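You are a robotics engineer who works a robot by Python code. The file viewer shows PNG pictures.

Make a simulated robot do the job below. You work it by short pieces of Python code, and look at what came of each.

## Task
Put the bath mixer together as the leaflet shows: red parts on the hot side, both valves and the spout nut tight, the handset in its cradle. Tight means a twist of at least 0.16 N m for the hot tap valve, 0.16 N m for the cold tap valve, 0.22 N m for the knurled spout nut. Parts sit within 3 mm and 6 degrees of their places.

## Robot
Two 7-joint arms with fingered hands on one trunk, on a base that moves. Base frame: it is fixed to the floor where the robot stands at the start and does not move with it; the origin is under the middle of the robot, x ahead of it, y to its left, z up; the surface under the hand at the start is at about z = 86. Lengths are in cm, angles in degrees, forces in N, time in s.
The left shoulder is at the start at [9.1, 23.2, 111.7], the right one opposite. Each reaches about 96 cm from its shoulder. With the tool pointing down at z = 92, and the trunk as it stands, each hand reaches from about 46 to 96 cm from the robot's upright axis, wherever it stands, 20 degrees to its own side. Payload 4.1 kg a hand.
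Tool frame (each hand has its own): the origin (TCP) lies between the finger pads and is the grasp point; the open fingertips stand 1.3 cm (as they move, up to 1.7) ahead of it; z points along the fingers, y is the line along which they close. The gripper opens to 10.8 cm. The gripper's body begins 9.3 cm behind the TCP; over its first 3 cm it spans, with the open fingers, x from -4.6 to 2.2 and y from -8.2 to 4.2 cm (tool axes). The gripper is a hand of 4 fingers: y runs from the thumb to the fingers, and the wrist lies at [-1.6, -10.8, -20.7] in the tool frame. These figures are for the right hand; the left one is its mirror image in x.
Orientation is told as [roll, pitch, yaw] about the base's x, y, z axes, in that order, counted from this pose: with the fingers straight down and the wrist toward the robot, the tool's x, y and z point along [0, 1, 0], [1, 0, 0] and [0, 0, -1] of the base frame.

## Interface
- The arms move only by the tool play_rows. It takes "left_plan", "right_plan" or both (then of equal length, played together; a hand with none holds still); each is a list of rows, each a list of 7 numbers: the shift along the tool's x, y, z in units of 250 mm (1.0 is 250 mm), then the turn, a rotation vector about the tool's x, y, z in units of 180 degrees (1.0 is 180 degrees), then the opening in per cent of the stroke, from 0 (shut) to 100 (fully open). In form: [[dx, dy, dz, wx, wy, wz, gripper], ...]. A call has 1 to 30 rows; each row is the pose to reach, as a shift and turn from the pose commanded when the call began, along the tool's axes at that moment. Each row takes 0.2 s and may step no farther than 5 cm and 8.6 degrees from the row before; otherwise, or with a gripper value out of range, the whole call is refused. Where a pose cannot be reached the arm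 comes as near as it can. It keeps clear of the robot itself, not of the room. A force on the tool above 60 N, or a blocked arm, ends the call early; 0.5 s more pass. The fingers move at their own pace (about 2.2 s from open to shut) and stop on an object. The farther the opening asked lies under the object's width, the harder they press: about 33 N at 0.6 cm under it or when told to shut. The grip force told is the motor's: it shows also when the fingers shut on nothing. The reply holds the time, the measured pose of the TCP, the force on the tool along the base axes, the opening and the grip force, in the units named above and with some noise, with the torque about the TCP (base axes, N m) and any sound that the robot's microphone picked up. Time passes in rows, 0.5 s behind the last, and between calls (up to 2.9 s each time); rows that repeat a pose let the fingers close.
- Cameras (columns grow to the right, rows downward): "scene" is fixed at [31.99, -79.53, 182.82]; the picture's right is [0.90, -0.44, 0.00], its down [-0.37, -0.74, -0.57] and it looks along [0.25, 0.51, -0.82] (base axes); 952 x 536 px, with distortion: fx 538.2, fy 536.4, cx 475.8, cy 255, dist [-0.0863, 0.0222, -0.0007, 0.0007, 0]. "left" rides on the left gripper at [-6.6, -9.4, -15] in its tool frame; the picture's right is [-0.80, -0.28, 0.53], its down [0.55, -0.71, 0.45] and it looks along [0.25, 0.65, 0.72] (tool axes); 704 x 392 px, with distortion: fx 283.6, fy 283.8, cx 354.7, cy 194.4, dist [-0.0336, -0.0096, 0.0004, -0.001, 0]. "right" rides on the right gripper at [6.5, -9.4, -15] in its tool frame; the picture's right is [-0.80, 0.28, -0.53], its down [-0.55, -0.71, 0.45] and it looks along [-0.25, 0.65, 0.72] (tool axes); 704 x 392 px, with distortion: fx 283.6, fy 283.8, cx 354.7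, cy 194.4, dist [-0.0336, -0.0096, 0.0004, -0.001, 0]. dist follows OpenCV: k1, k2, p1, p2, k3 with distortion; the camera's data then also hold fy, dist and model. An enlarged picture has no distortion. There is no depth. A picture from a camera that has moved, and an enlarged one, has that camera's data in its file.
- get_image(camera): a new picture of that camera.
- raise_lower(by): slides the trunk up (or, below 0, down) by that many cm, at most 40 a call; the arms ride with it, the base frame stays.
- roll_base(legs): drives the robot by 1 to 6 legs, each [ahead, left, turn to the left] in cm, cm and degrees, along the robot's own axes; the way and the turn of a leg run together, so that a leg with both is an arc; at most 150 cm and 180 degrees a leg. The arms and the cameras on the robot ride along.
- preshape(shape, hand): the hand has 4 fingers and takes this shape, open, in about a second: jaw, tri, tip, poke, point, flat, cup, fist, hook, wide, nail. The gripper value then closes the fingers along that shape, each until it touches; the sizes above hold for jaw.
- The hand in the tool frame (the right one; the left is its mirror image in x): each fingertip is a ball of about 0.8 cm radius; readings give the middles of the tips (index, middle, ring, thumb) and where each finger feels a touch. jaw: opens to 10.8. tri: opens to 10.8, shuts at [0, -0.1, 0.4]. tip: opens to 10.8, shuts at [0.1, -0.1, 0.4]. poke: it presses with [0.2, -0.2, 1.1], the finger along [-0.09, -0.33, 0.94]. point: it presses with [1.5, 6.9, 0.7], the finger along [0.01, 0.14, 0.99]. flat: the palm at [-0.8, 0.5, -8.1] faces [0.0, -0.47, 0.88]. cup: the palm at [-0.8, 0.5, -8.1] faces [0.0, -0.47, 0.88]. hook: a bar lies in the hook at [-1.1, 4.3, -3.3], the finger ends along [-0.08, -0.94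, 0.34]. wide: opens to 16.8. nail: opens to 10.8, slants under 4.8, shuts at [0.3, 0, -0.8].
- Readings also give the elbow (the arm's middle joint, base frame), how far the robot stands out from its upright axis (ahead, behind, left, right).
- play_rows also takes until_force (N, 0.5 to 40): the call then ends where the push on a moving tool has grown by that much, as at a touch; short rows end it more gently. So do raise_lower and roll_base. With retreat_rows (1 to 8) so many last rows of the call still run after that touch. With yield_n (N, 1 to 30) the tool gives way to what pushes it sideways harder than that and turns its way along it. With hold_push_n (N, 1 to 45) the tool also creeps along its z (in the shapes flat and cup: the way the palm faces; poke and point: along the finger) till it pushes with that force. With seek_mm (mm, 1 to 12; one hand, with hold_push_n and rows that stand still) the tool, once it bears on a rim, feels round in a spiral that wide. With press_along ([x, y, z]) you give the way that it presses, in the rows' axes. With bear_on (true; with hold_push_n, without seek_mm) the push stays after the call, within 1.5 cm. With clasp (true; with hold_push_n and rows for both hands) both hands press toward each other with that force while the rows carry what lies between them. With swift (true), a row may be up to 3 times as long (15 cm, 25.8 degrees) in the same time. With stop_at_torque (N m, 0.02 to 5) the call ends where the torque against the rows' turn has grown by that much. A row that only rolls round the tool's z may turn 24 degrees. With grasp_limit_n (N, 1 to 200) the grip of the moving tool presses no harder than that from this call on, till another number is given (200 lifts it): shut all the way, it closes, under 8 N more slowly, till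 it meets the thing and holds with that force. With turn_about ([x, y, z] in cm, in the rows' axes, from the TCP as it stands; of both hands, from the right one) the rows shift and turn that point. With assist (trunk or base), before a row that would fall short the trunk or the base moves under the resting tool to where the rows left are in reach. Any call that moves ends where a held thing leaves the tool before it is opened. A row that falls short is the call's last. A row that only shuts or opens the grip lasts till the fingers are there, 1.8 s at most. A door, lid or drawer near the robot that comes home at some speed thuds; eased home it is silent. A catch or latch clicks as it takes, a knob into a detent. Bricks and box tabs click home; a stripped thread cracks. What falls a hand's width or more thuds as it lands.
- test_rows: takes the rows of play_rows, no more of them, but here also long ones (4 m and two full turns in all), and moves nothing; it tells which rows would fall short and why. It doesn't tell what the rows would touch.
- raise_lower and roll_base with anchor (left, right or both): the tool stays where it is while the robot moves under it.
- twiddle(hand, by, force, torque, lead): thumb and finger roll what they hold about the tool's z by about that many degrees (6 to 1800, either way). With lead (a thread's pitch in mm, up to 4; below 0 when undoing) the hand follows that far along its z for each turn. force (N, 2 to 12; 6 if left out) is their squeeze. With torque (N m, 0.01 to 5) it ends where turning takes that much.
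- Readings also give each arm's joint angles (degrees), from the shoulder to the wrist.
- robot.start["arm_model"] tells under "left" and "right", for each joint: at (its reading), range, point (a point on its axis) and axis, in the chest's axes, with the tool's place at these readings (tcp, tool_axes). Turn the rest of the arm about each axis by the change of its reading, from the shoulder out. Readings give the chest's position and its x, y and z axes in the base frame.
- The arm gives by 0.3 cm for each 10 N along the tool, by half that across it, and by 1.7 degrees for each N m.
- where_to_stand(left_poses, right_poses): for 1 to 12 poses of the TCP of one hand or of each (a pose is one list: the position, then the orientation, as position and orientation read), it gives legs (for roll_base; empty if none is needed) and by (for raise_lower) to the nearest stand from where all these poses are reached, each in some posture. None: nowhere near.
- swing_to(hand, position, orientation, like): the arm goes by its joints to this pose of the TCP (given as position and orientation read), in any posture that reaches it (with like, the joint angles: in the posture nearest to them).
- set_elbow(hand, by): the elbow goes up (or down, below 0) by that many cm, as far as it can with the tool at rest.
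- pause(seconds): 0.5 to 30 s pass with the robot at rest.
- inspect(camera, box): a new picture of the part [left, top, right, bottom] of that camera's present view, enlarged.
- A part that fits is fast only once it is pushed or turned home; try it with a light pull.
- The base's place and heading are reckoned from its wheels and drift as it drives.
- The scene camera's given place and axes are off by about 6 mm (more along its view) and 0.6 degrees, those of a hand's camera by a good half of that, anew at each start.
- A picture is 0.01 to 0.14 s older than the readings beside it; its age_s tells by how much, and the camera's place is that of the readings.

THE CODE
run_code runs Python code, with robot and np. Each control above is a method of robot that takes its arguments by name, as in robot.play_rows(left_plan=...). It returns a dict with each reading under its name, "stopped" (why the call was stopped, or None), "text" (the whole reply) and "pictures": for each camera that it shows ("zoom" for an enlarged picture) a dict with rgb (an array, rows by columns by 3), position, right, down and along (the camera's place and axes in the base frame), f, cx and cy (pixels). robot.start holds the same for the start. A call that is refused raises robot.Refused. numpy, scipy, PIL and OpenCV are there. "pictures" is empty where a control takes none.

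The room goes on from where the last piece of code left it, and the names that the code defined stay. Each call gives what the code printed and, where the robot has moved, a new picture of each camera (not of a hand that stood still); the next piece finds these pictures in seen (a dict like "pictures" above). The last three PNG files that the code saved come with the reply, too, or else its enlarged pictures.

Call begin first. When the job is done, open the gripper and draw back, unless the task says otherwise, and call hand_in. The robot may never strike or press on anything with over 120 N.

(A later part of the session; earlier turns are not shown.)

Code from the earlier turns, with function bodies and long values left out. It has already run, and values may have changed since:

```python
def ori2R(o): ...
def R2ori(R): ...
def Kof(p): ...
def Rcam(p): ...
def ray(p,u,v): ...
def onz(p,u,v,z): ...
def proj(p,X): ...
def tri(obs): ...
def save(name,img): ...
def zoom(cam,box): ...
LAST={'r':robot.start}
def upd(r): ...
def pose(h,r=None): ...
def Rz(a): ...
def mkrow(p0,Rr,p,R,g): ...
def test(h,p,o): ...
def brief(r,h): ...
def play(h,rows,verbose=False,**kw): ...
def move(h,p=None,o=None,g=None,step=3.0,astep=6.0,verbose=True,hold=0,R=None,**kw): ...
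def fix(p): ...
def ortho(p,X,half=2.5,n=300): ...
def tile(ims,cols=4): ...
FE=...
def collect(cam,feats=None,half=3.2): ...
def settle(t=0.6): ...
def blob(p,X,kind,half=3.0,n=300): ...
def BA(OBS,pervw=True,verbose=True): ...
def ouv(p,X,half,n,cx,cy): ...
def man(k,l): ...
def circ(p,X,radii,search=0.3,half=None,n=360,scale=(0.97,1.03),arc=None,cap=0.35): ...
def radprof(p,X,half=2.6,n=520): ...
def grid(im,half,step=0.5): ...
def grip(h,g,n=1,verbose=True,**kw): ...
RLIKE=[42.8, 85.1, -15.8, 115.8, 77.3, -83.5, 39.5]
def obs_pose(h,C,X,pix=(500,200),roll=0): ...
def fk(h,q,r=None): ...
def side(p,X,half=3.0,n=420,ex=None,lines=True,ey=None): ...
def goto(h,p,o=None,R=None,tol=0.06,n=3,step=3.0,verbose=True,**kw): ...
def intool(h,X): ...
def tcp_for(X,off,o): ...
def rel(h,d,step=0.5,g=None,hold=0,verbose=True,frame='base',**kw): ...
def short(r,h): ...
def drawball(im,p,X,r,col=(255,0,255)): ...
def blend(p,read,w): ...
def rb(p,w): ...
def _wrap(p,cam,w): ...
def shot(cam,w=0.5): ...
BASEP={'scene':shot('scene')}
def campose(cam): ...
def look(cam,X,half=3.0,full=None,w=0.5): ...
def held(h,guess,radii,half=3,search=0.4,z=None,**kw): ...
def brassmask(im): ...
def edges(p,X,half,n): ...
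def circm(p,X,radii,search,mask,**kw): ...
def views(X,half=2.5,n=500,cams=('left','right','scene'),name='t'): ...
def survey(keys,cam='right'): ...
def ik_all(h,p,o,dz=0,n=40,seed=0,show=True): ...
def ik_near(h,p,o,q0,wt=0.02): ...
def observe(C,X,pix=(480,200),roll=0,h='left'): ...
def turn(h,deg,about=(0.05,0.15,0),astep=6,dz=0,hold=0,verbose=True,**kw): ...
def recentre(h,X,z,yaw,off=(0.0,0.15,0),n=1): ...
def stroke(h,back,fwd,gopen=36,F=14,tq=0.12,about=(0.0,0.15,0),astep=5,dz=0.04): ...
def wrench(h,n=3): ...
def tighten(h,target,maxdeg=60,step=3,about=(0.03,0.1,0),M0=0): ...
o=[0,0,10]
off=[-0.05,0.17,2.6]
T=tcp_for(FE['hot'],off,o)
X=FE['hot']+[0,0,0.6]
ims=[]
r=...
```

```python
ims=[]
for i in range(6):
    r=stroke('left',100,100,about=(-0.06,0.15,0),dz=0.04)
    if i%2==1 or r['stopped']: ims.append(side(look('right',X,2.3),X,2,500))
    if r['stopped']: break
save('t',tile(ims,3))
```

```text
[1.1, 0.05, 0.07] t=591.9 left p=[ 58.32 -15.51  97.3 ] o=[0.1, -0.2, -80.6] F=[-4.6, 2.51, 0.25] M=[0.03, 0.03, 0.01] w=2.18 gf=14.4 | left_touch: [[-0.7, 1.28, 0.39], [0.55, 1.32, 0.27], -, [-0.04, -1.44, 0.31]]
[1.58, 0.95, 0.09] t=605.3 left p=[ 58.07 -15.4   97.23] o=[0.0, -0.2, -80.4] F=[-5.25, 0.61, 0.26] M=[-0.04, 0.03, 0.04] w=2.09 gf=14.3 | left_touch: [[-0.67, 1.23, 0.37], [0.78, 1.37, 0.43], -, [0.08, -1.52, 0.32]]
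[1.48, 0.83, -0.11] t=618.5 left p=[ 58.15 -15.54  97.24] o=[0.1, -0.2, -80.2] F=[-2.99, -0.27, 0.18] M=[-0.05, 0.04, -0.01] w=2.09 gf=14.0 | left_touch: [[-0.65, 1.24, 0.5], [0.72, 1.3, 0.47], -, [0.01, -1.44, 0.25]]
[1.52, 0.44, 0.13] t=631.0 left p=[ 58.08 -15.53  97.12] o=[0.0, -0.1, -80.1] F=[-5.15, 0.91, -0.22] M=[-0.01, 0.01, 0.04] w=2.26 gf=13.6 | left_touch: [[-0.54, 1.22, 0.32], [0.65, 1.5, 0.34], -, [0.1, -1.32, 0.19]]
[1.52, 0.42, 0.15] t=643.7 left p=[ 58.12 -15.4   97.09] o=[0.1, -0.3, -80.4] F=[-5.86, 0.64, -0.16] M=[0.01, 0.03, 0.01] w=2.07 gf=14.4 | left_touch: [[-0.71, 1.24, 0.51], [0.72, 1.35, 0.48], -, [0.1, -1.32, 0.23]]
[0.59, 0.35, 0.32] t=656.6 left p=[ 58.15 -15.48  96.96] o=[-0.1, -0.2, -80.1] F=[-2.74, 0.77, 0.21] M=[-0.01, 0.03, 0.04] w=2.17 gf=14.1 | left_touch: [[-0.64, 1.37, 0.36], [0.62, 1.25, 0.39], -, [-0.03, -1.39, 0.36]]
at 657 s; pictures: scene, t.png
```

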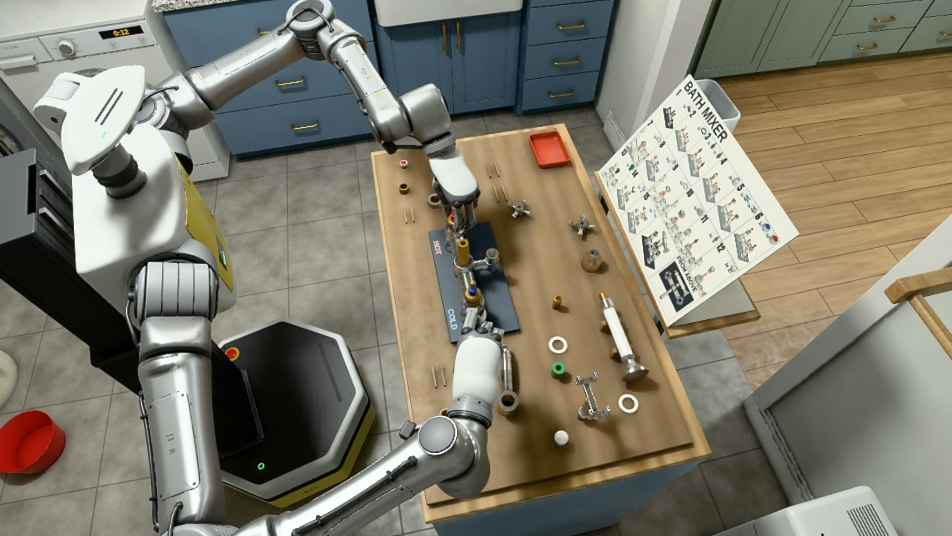

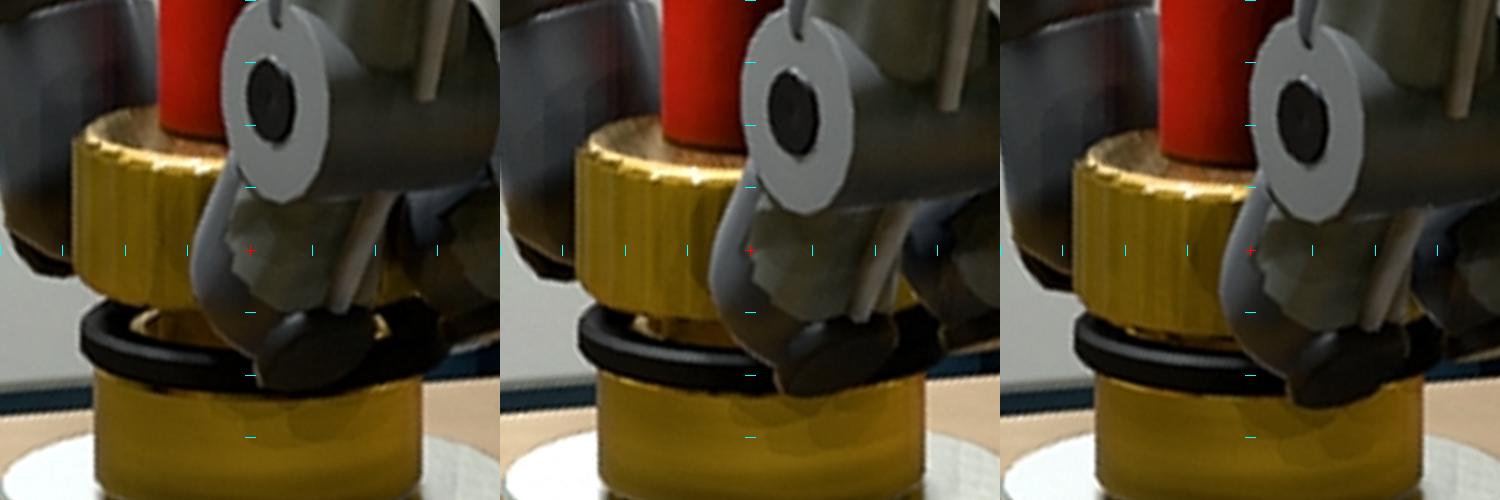

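```python
ims=[]
for i in range(6):
    r=stroke('left',100,100,about=(-0.06,0.15,0),dz=0.0)
    if i%2==1 or r['stopped']: ims.append(side(look('right',X,2.3),X,2,500))
    if r['stopped']: break
save('t',tile(ims,3))
```

```text
[1.6, 0.05, 0.03] t=669.1 left p=[ 58.19 -15.56  97.14] o=[-0.1, -0.1, -80.3] F=[-5.06, -0.39, 0.03] M=[0.0, -0.03, 0.04] w=2.01 gf=14.5 | left_touch: [[-0.68, 1.31, 0.49], [0.67, 1.31, 0.43], -, [0.13, -1.46, 0.26]]
t=682.2 left p=[ 58.12 -15.46  97.07] o=[0.2, -0.1, -75.2] F=[-2.9, 2.3, -1.1] M=[-0.02, -0.02, 0.06] w=2.27 gf=13.8 STOP:stopped in row 20 (left hand): the torque grew by the amount asked; the commanded pose is now the measured one | stopped in row 20 (left hand): the torque grew by the amount asked; the commanded pose is now the measured one | left_touch: [[-0.67, 1.28, 0.46], [0.78, 1.38, 0.39], -, [0.01, -1.31, 0
at 682 s; pictures: scene, left, t.png
```

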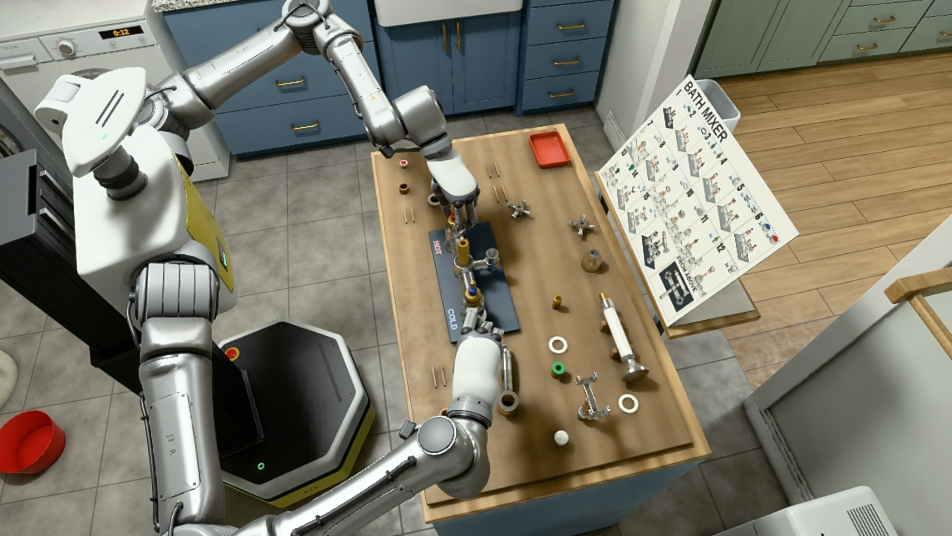

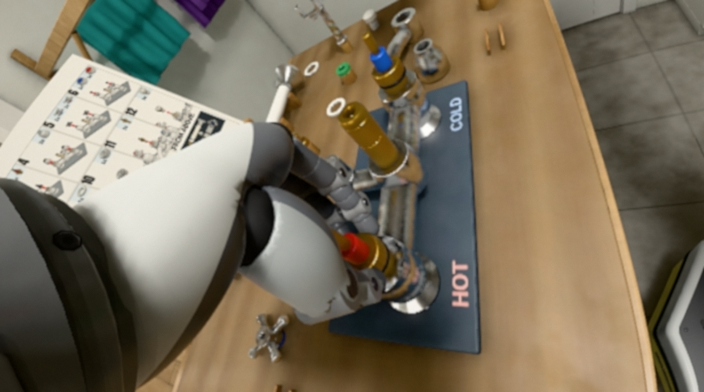

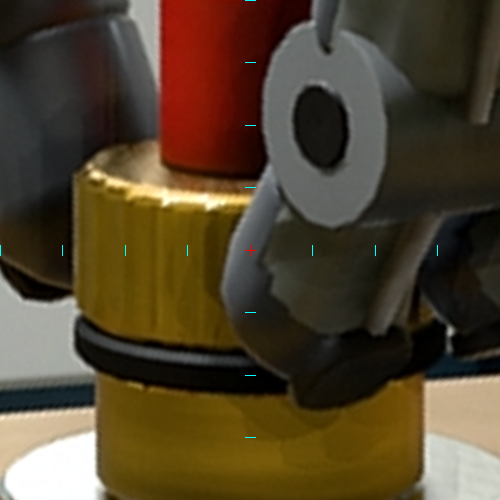

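```python
grip('left',36,4,verbose=False)
r=turn('left',-65,(0,0.12,0),astep=8,hold=1,until_force=6,verbose=False)
r=recentre('left',FE['hot'],97.05,-10,off=(-0.03,0.12,0)); print(short(r,'left'))
print('free',wrench('left',4))
r=grip('left',0,6,grasp_limit_n=24); print(wrench('left',3))
i1=side(look('right',X,2.3),X,2,500)
mz=tighten('left',0.245,45,about=(-0.03,0.1,0)); print(wrench('left',4))
i2=side(look('right',X,2.3),X,2,500)
save('t',tile([i1,i2],3))
```

```text
t=688.5 left p=[ 58.15 -15.47  97.05] o=[0.2, -0.2, -9.8] F=[-0.9, -0.6, 0.3] M=[0.04, -0.02, -0.01] w=4.01 gf=0.2
free (array([-0.01, -0.03,  0.02]), array([ 0.01, -0.  ,  0.  ]))
t=692.9 left p=[ 58.13 -15.59  96.98] o=[0.2, -0.3, -9.9] F=[0.09, 0.04, 0.41] M=[-0.03, -0.01, -0.04] w=2.17 gf=23.6 | left joints allow a turn about the tool's z of: [170.0, -110.0] | left_touch: [[-0.66, 1.41, 0.38], [0.82, 1.31, 0.31], -, [0.15, -1.26, 0.19]] [[-0.96, 1.8, 0.33], [1.07, 1.78, 0.32], [2.63, -0.64, -6.96], [0.1, -1.85, 0.19]]
(array([-0.56,  0.18,  1.17]), array([-0.01, -0.02, -0.06]))
3deg yaw=-12.4 Mz=0.120 F=[1.9  0.61 0.38] w=2.12
6deg yaw=-15.6 Mz=0.217 F=[1.87 1.87 0.17] w=2.13
8deg yaw=-17.7 Mz=0.213 F=[-1.19  2.62 -0.04] w=2.13
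10deg yaw=-19.3 Mz=0.223 F=[-1.19  2.87 -0.13] w=2.13
12deg yaw=-21.3 Mz=0.247 F=[-0.91  3.8   0.11] w=2.12
(array([-0.73,  2.96,  0.02]), array([ 0.03, -0.02,  0.24]))
at 707 s; pictures: scene, left, t.png
```

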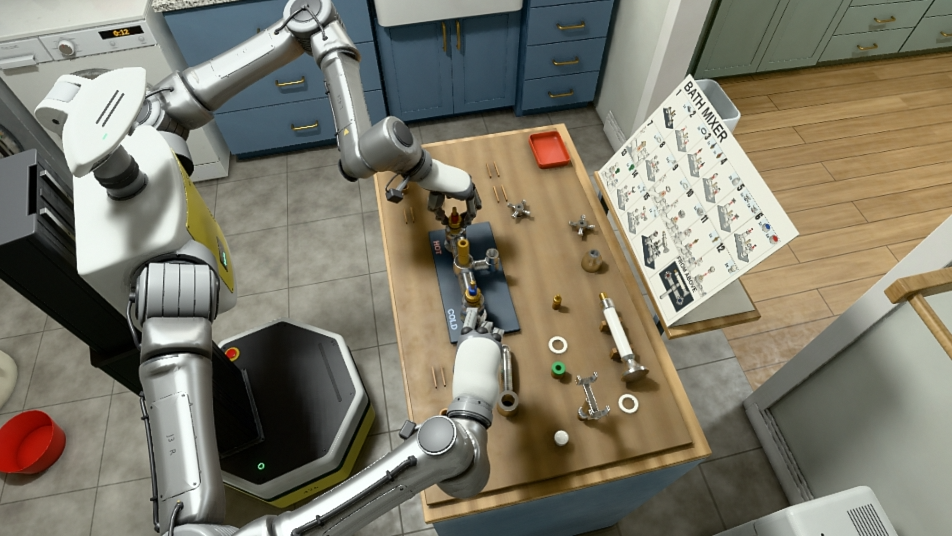

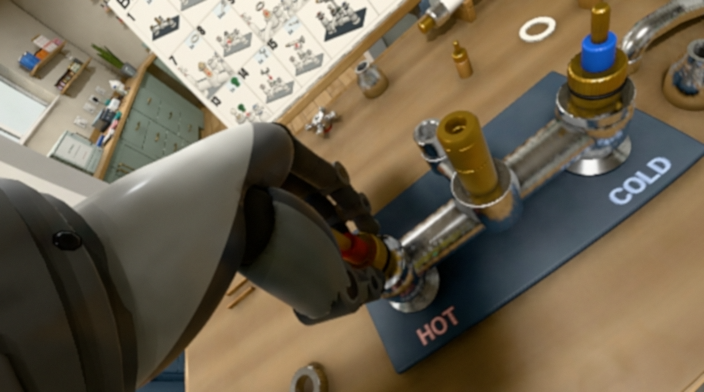

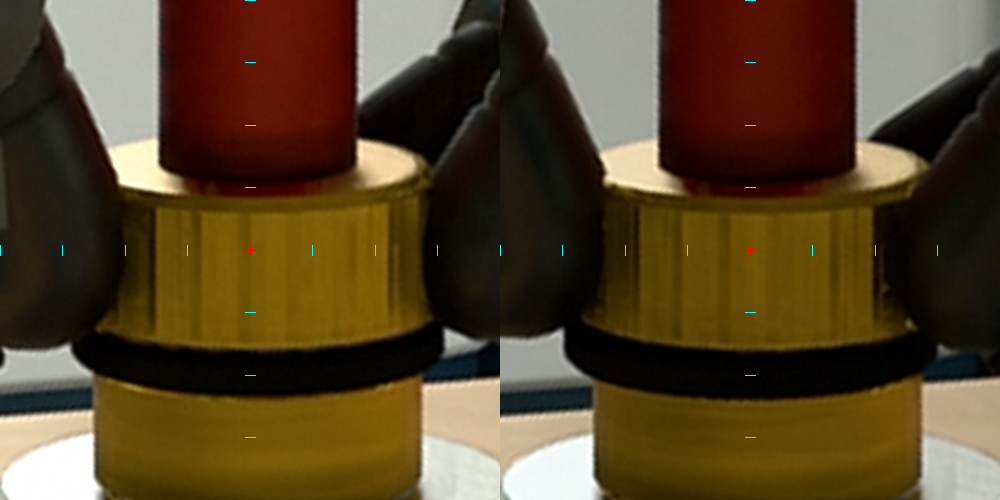

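```python
mz=tighten('left',0.26,2,step=2,about=(-0.03,0.1,0))
grip('left',40,5,verbose=False); r=rel('left',[0,0,8],0.7,until_force=4)
i3=side(look('right',X,2.3),X,2,500)
r=move('left',[58,4,110],[0,0,-30],verbose=False)
LAST['r']=robot.preshape(shape='fist',hand='left')
observe([48,6,105],FE['cold'])
observe([30,-60,101],[50.07,-41.83,89.5],(225,200),0,h='right')
FE['s2']=np.array([50.07,-41.83,89.5])
zs=views(FE['s2'],half=3.5,n=490,name='a'); save('b',i3)
```

```text
2deg yaw=-23.6 Mz=0.290 F=[-1.64  3.04  0.08] w=2.13
t=714.9 left p=[ 57.95 -15.63 104.93] o=[0.3, 0.1, -24.1] F=[-0.8, 0.1, -0.5] M=[-0.02, 0.0, 0.0] w=4.44 gf=0.1
observer [ 58.11  -9.6  102.03] [65.5, 48.3, -68.8, 116.4, 30.5, -3.9, 45.8]
observer [ 47.44 -55.45  95.4 ] [137.6, 137.2, -138.9, 102.7, 154.0, -46.3, -76.1]
left right= [-1.   -0.05] elev 18; right right= [ 0.67 -0.74] elev 23; scene right= [ 0.9  -0.43] elev 66; 70px/cm
at 724 s; pictures: scene, right, left, a.png, b.png
```

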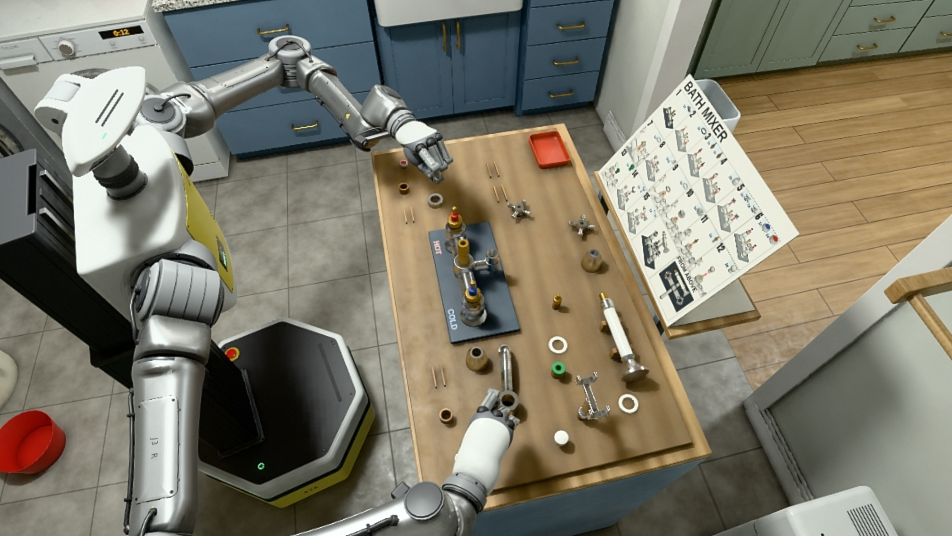

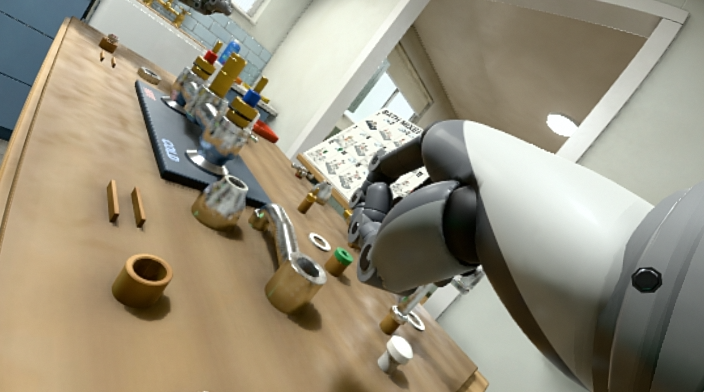

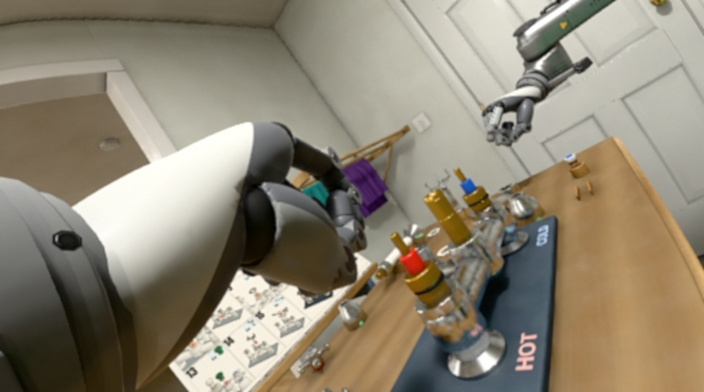

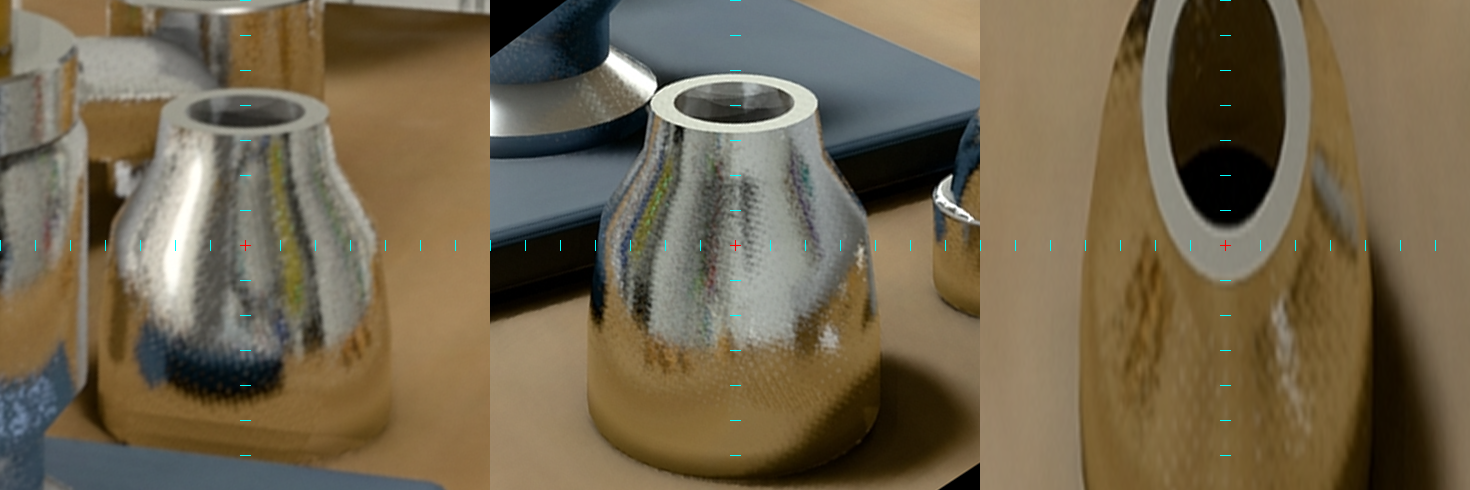

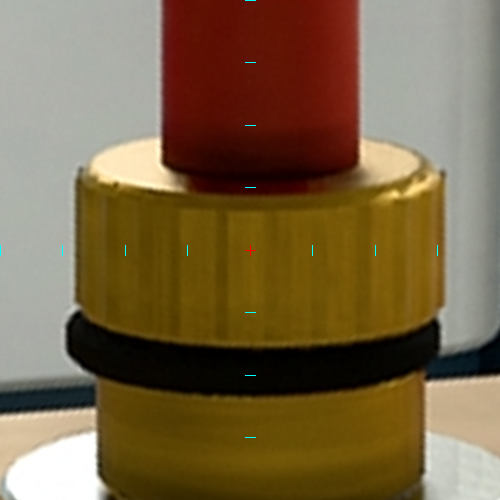

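```python
r=rel('right',[0,0,16],2,verbose=False)
r=move('right',[52,-50,113],[0,0,30],verbose=False)
r=robot.swing_to(hand='right',position=[54,-48,113],orientation=[0,0,30],like=RLIKE); LAST['r']=r; print(short(r,'right'),r['right_joint angles'])
LAST['r']=robot.preshape(shape='tri',hand='right'); r=grip('right',48,6,verbose=False)
FE['s2']=np.array([50.07,-41.83,88.4]); o=[0,0,35]
r=goto('right',tcp_for(FE['s2'],[0,0.12,17],o),o,n=0)
r=goto('right',tcp_for(FE['s2'],[0,0.12,6.5],o),o,n=1,step=1,until_force=3); print(r['right_joint angles'])
z=look('right',FE['s2']+[0,0,3],3.5,w=1); c=circ(z,[50.07,-41.83,91.52],[0.85,1.19],0.4); print(c['X'],c['s'],intool('right',c['X']))
save('t',tile([z['rgb'],c['im']],2)); save('a',look('left',FE['s2']+[0,0,5],8)['rgb'])
```

```text
t=730.8 right p=[ 54.08 -47.99 113.12] o=[0.2, -0.2, 29.8] F=[-0.1, -0.6, 0.8] M=[0.02, 0.0, -0.01] w=0.03 gf=0.0 [36.7, 95.4, -2.6, 106.4, 108.1, -81.1, 0.5]
t=736.7 right p=[ 50.12 -41.91 105.32] o=[-0.1, 0.2, 34.8] F=[-0.1, -0.1, 0.3] M=[-0.03, 0.01, -0.01] w=5.06 gf=0.0
t=743.0 right p=[ 50.   -41.96  94.77] o=[0.1, 0.1, 34.9] F=[0.3, 0.4, 0.0] M=[0.0, 0.01, -0.02] w=5.06 gf=0.0
[1.5, 88.1, 9.7, 128.2, 92.6, -63.1, 4.5]
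[ 50.05 -41.78  91.52] 1.004 [0.11 0.14 3.25]
at 743 s; pictures: scene, right, t.png, a.png
```

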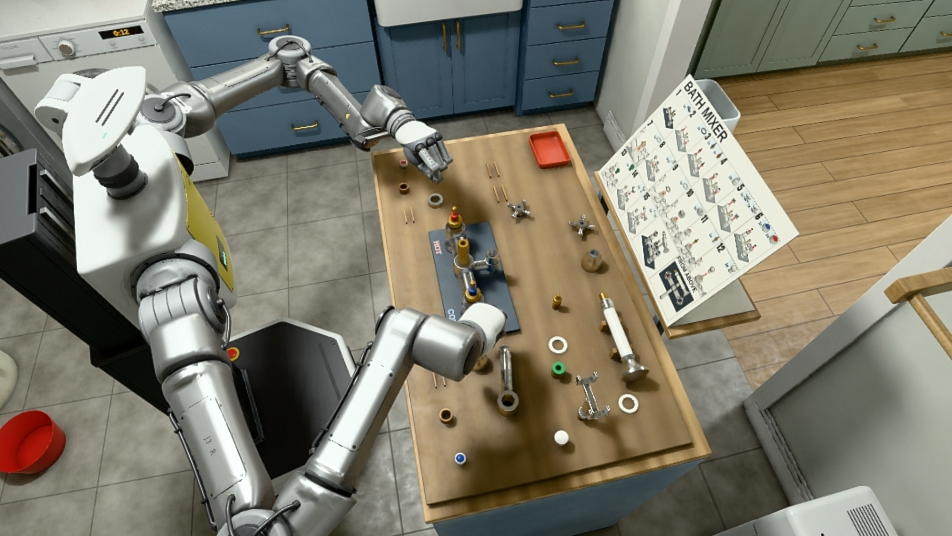

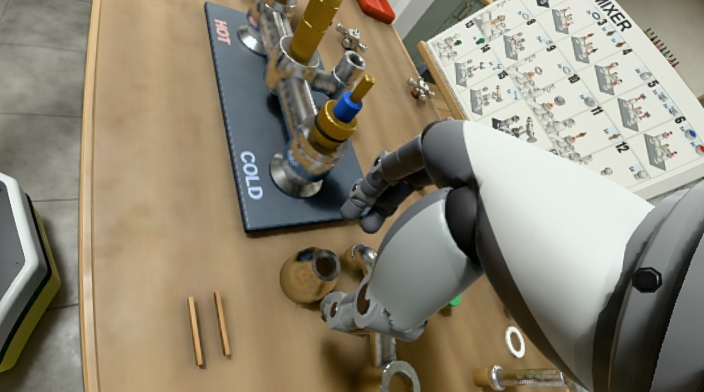

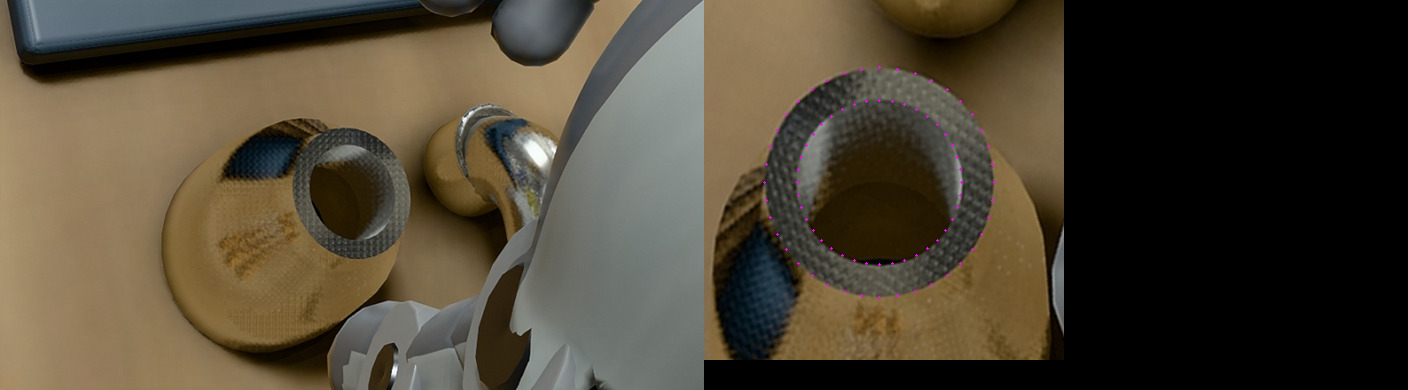

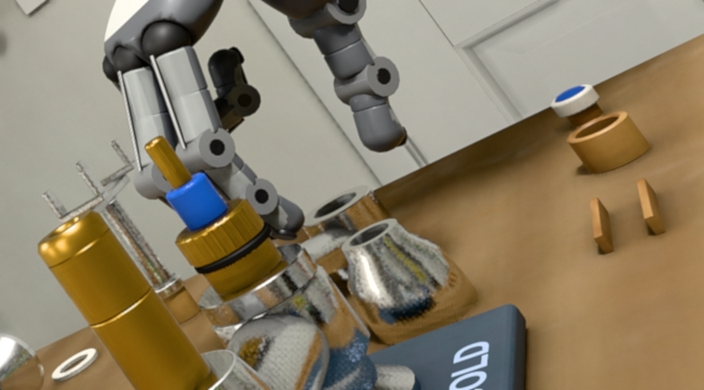

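```python
r=move('right',tcp_for([50.05,-41.8,88.45],[0,0.12,0.4],o),o,step=0.4,until_force=2.5,hold=2)
if not r['stopped']:
    r=grip('right',0,8,grasp_limit_n=8)
    r=rel('right',[0,0,3],0.4,until_force=6)
    P,R=pose('right'); z=look('right',P+[0,0,1.5],3.5,w=1); c=held('right',[0,0.12,-2.67],[0.85,1.19],z=z); print(c['t'],c['s'])
    save('t',tile([side(z,P,3.5,490),side(look('left',P,4),P,3.5,490),c['im']],3))
```

```text
t=746.7 right p=[ 50.07 -41.88  88.99] o=[0.1, 0.1, 34.9] F=[0.5, -0.2, 0.14] M=[-0.01, -0.01, -0.03] w=5.06 gf=0.1 | right joints allow a turn about the tool's z of: [140.0, -190.0]
t=749.1 right p=[ 50.1  -41.92  88.97] o=[0.1, 0.1, 34.9] F=[-0.12, -0.08, 0.18] M=[0.01, 0.0, -0.01] w=3.46 gf=6.2 | right joints allow a turn about the tool's z of: [140.0, -190.0] | right_touch: [[0.67, 1.92, 0.49], [-0.61, 1.89, 0.45], -, [-0.17, -1.99, 0.29]] [[0.88, 2.38, 0.46], [-0.96, 2.34, 0.4], [-2.68, -0.52, -7.02], [-0.22, -2.64, 0.4]]
t=751.2 right p=[ 50.03 -41.79  92.05] o=[0.1, 0.1, 34.9] F=[0.2, 0.4, -1.2] M=[-0.01, -0.01, -0.01] w=3.52 gf=6.2 | right_touch: [[0.74, 1.9, 0.3], [-0.61, 1.81, 0.38], -, [-0.22, -1.9, 0.3]]
[ 0.13 -0.01 -2.67] 1.0
at 751 s; pictures: scene, right, t.png
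```

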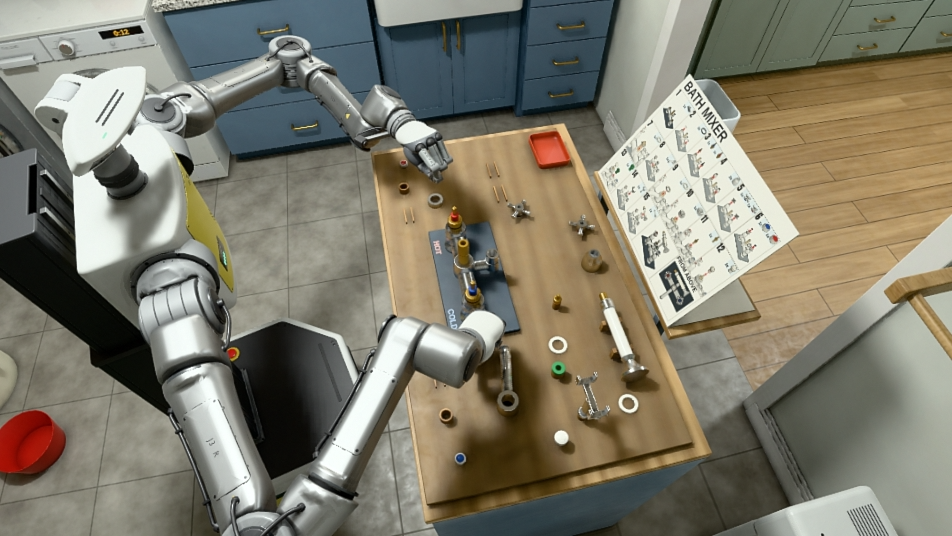

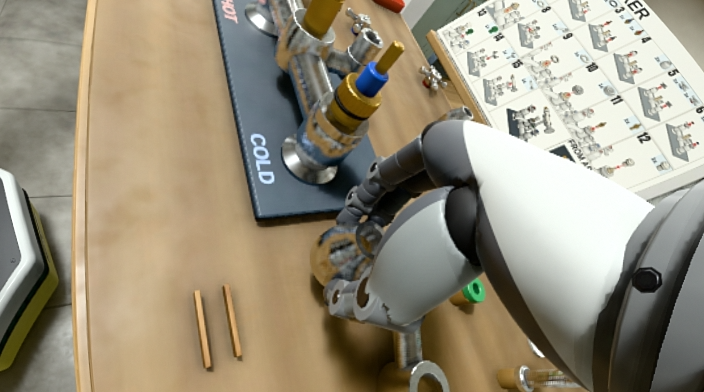

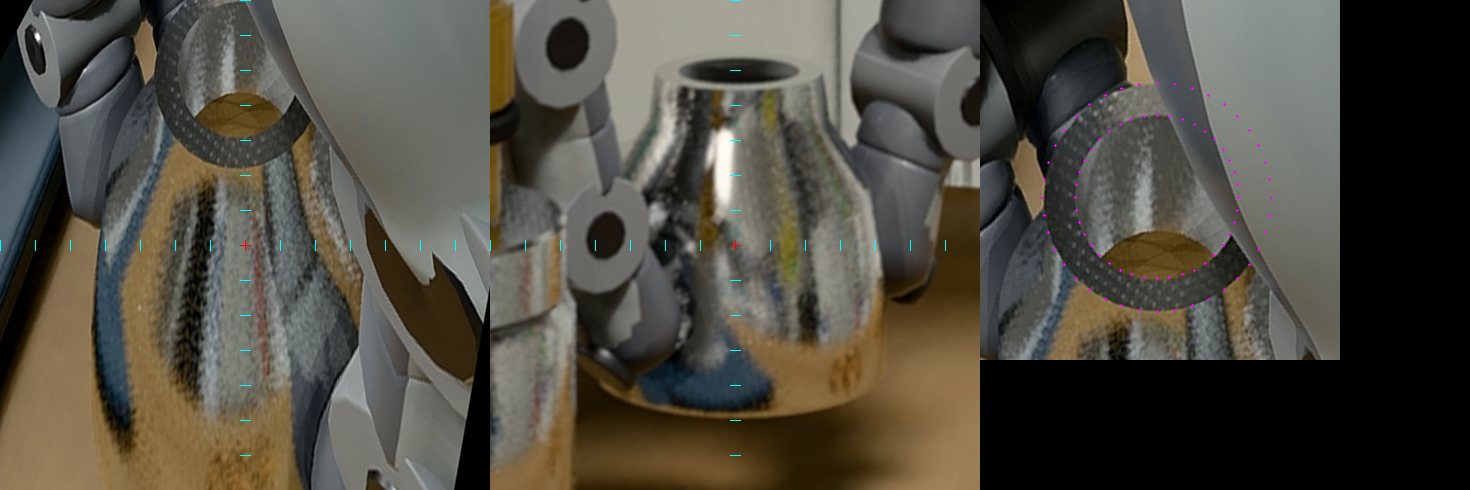

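```python
r=rel('right',[0,0,13],1,verbose=False)
o=[0,0,0]; off=[0.06,0.08,1.9]; T=tcp_for([*FE['cold'][:2],94.6],off,o)
r=move('right',[T[0],T[1],105],o,step=2,astep=5,verbose=False)
r=goto('right',T+[0,0,6.8],o,step=1.0,n=1)
r=rel('right',[0,0,-2.3],0.3,hold=2,until_force=3)
zs=views(FE['cold']+[0,0,3.5],half=4.5,n=560,cams=('left','right'))
```

```text
t=758.8 right p=[ 53.79 -33.14 103.29] o=[0.0, 0.2, -0.2] F=[0.3, -0.2, -1.1] M=[-0.02, 0.02, 0.0] w=3.25 gf=5.9
t=761.2 right p=[ 53.87 -33.27 100.96] o=[0.0, 0.2, -0.2] F=[0.01, 0.25, -0.41] M=[0.0, -0.01, -0.02] w=3.25 gf=5.4 | right_touch: [[0.71, 1.94, 0.5], [-0.55, 1.83, 0.51], -, [-0.17, -1.86, 0.42]]
left right= [-0.99 -0.15] elev 8; right right= [-0.58 -0.82] elev 57; 62px/cm
at 761 s; pictures: scene, right, t.png
```

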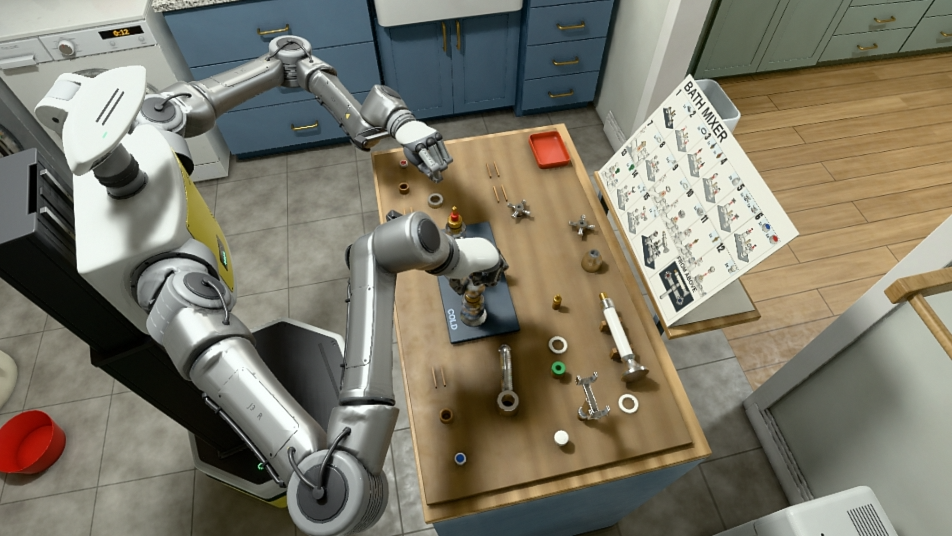

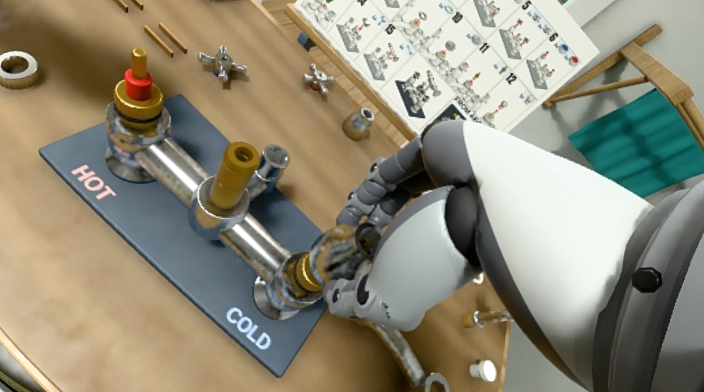

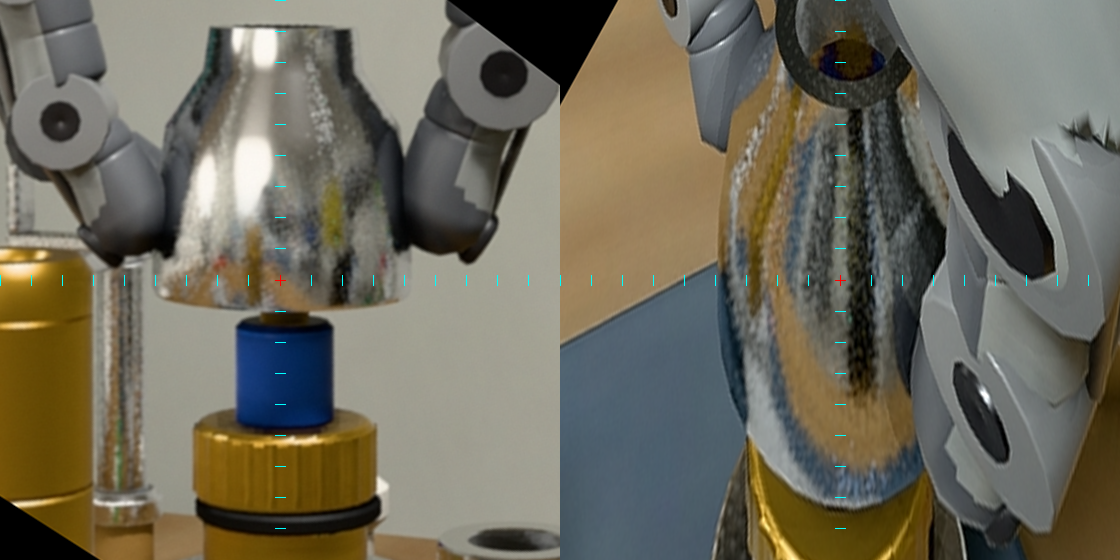

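```python
r=rel('right',[-0.03,0.15,-1.6],0.2,until_force=3)
r=rel('right',[0,0,-3.3],0.12,until_force=3)
zs=views(FE['cold']+[0,0,1.5],half=4.5,n=560,cams=('left','right'))
```

```text
t=763.5 right p=[ 53.83 -33.04  99.53] o=[0.0, 0.2, -0.2] F=[-0.2, -0.1, -1.1] M=[0.01, 0.0, 0.0] w=3.42 gf=5.7 | right_touch: [[0.68, 1.87, 0.43], [-0.61, 1.92, 0.33], -, [-0.17, -1.91, 0.34]]
t=767.7 right p=[ 53.77 -33.08  97.54] o=[0.0, 0.2, -0.2] F=[0.3, 1.2, -1.1] M=[0.01, -0.04, -0.01] w=3.49 gf=7.4 STOP:stopped in row 18 (right hand): the force on the tool changed by as much as was asked; the commanded pose now lies on the row's line, as far along as the tool got | stopped in row 18 (right hand): the force on the tool changed by as much as was asked; the commanded pose now lies on the row's line, as far along as the tool got | right_touch: [[0.74, 1.89, 0.49], [-0.56, 1.86, 0.41], -, [-0.18, -1.87, 0.32]]
left right= [-0.99 -0.15] elev 10; right right= [-0.58 -0.81] elev 54; 62px/cm
at 768 s; pictures: scene, right, t.png
```

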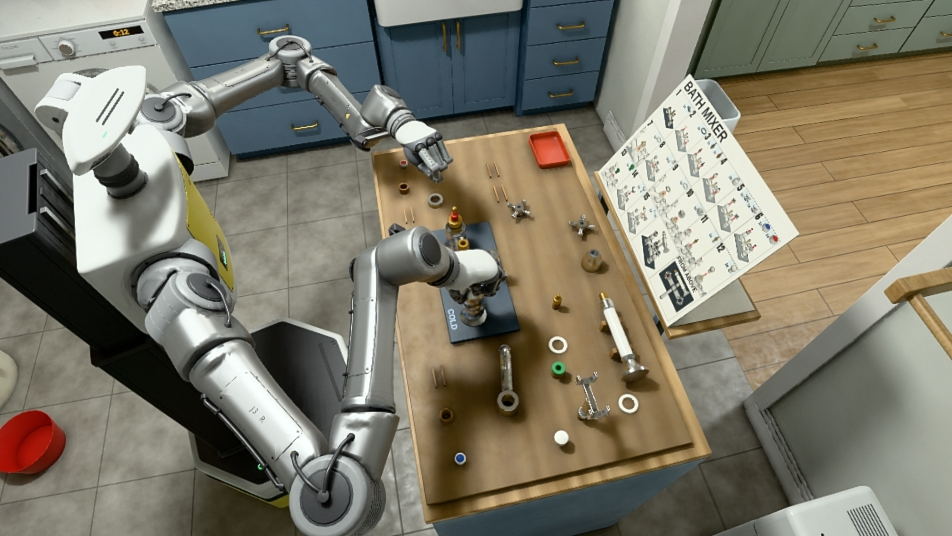

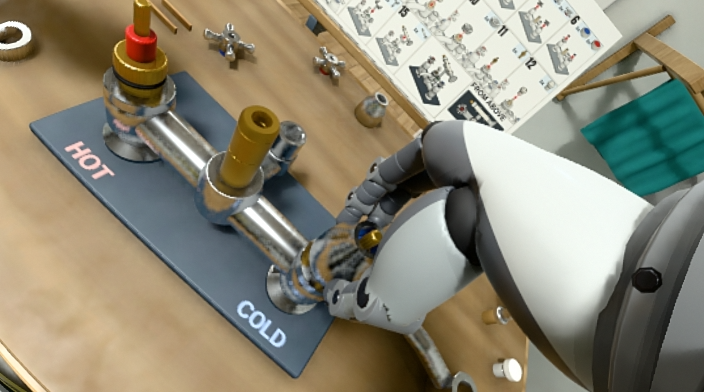

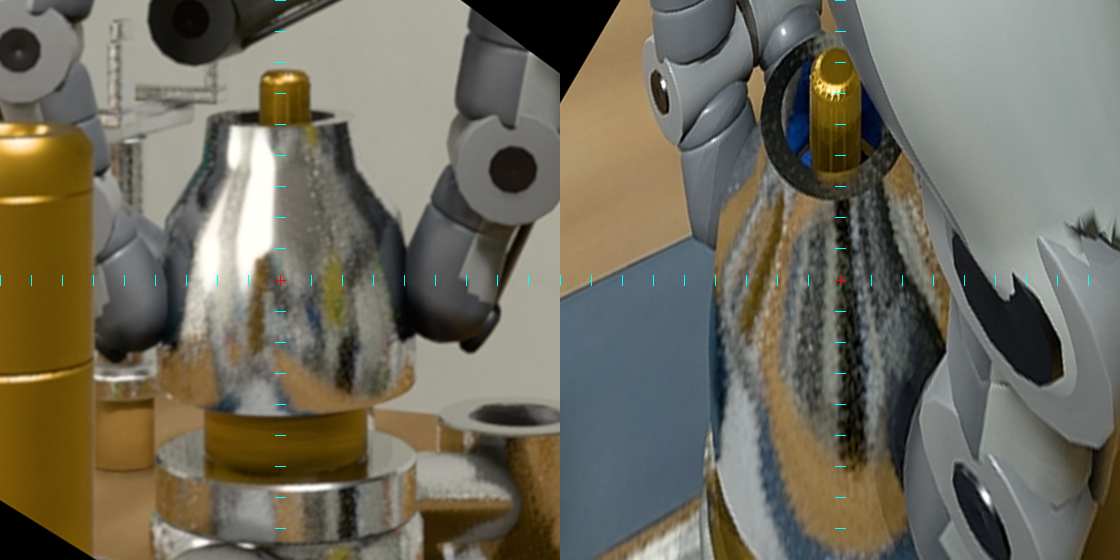

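```python
r=rel('right',[-0.03,0,-1.3],0.06,until_force=4)
zs=views(FE['cold']+[0,0,1.5],half=4.5,n=560,cams=('left','right'))
```

```text
t=772.6 right p=[ 53.65 -33.09  96.35] o=[0.0, 0.2, -0.2] F=[0.6, 1.4, 1.9] M=[-0.01, -0.02, -0.01] w=3.52 gf=7.6 | right_touch: [[0.68, 2.01, 0.39], [-0.63, 1.98, 0.45], -, [-0.22, -1.95, 0.36]]
left right= [-0.99 -0.15] elev 10; right right= [-0.59 -0.81] elev 51; 62px/cm
at 773 s; pictures: scene, right, t.png
```

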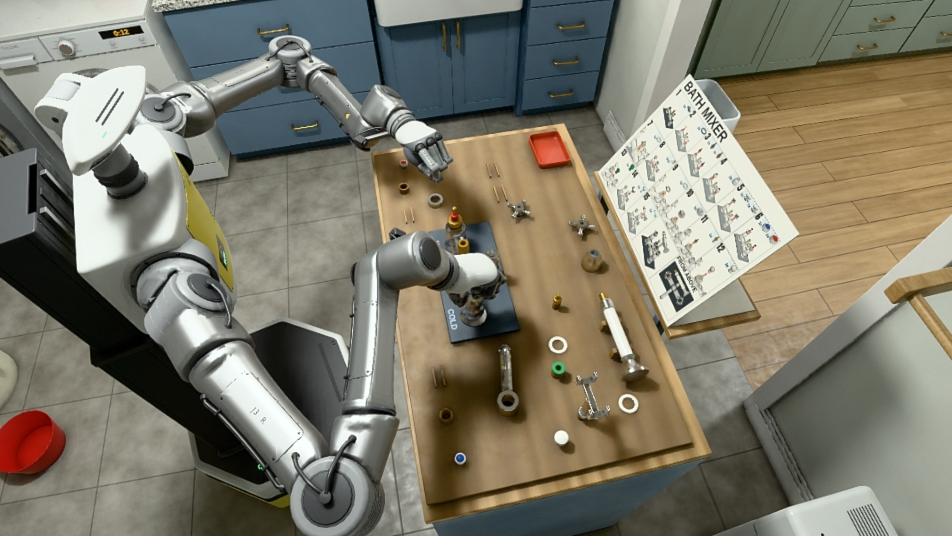

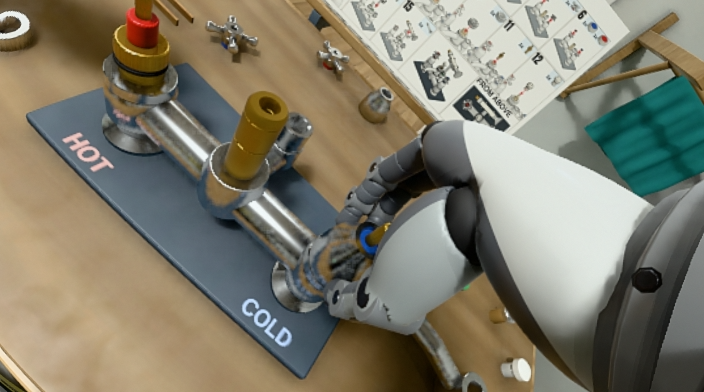

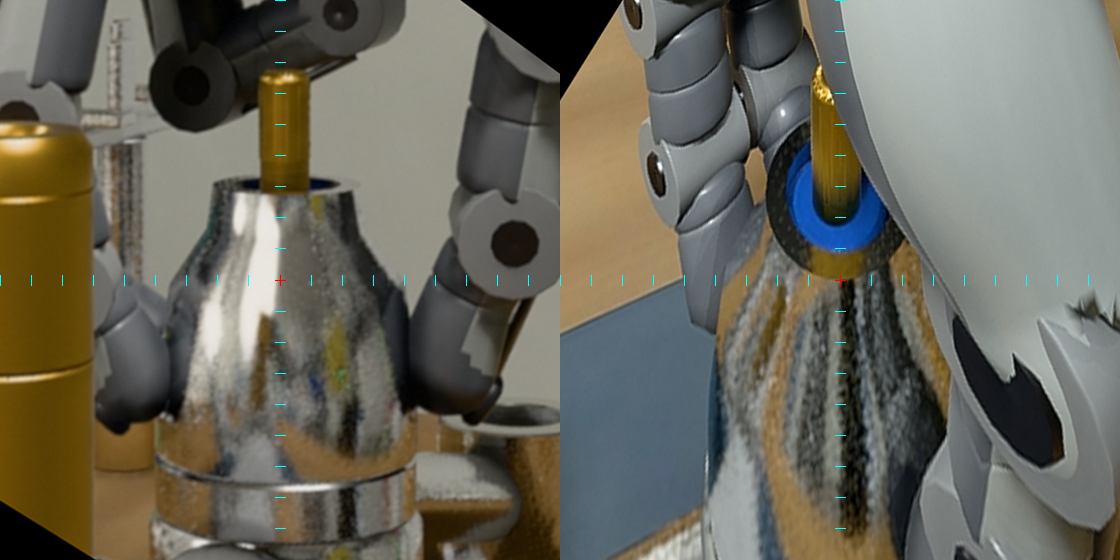

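```python
grip('right',48,5,verbose=False); r=rel('right',[0,0,9],0.7,until_force=4)
i1=side(look('left',FE['cold']+[0,0,1.5],5),FE['cold']+[0,0,1.5],4.5,490)
o=[0,0,15]; X1=onz(BASEP['scene'],593.5,255.5,91.5); print(X1)
zs_=look('scene',X1,4); c=circ(zs_,X1,[0.85,1.19],0.6); print(c['X'],c['s']); X1=c['X']
print(test('right',X1-[0,0,2.7],o))
r=move('right',[X1[0]-2,X1[1],105],o,verbose=False)
r=goto('right',tcp_for(X1,[0,0.12,3.3],o),o,n=1,step=1,until_force=3); print(r['right_joint angles'])
z=look('right',X1,3.5,w=1); c2=circ(z,X1,[0.85,1.19],0.4); print(c2['X'],c2['s'],intool('right',c2['X']))
save('t',tile([i1,c['im'],c2['im']],3))
```

```text
t=779.0 right p=[ 53.73 -33.07 105.18] o=[0.0, 0.2, -0.2] F=[0.6, -0.2, -0.1] M=[0.02, 0.0, 0.05] w=5.15 gf=0.1
[ 81.7  -33.02  91.5 ]
[ 82.1  -32.67  91.5 ] 1.0110000000000001
every row is in reach
t=787.4 right p=[ 82.   -32.65  94.77] o=[0.0, 0.0, 14.8] F=[-0.2, -0.5, -0.1] M=[0.01, -0.03, -0.03] w=5.17 gf=0.1
[65.4, 51.8, -42.4, 76.9, 64.8, -70.7, 18.2]
[ 82.16 -32.63  91.5 ] 1.0110000000000001 [-0.02  0.16  3.27]
at 787 s; pictures: scene, right, t.png
```

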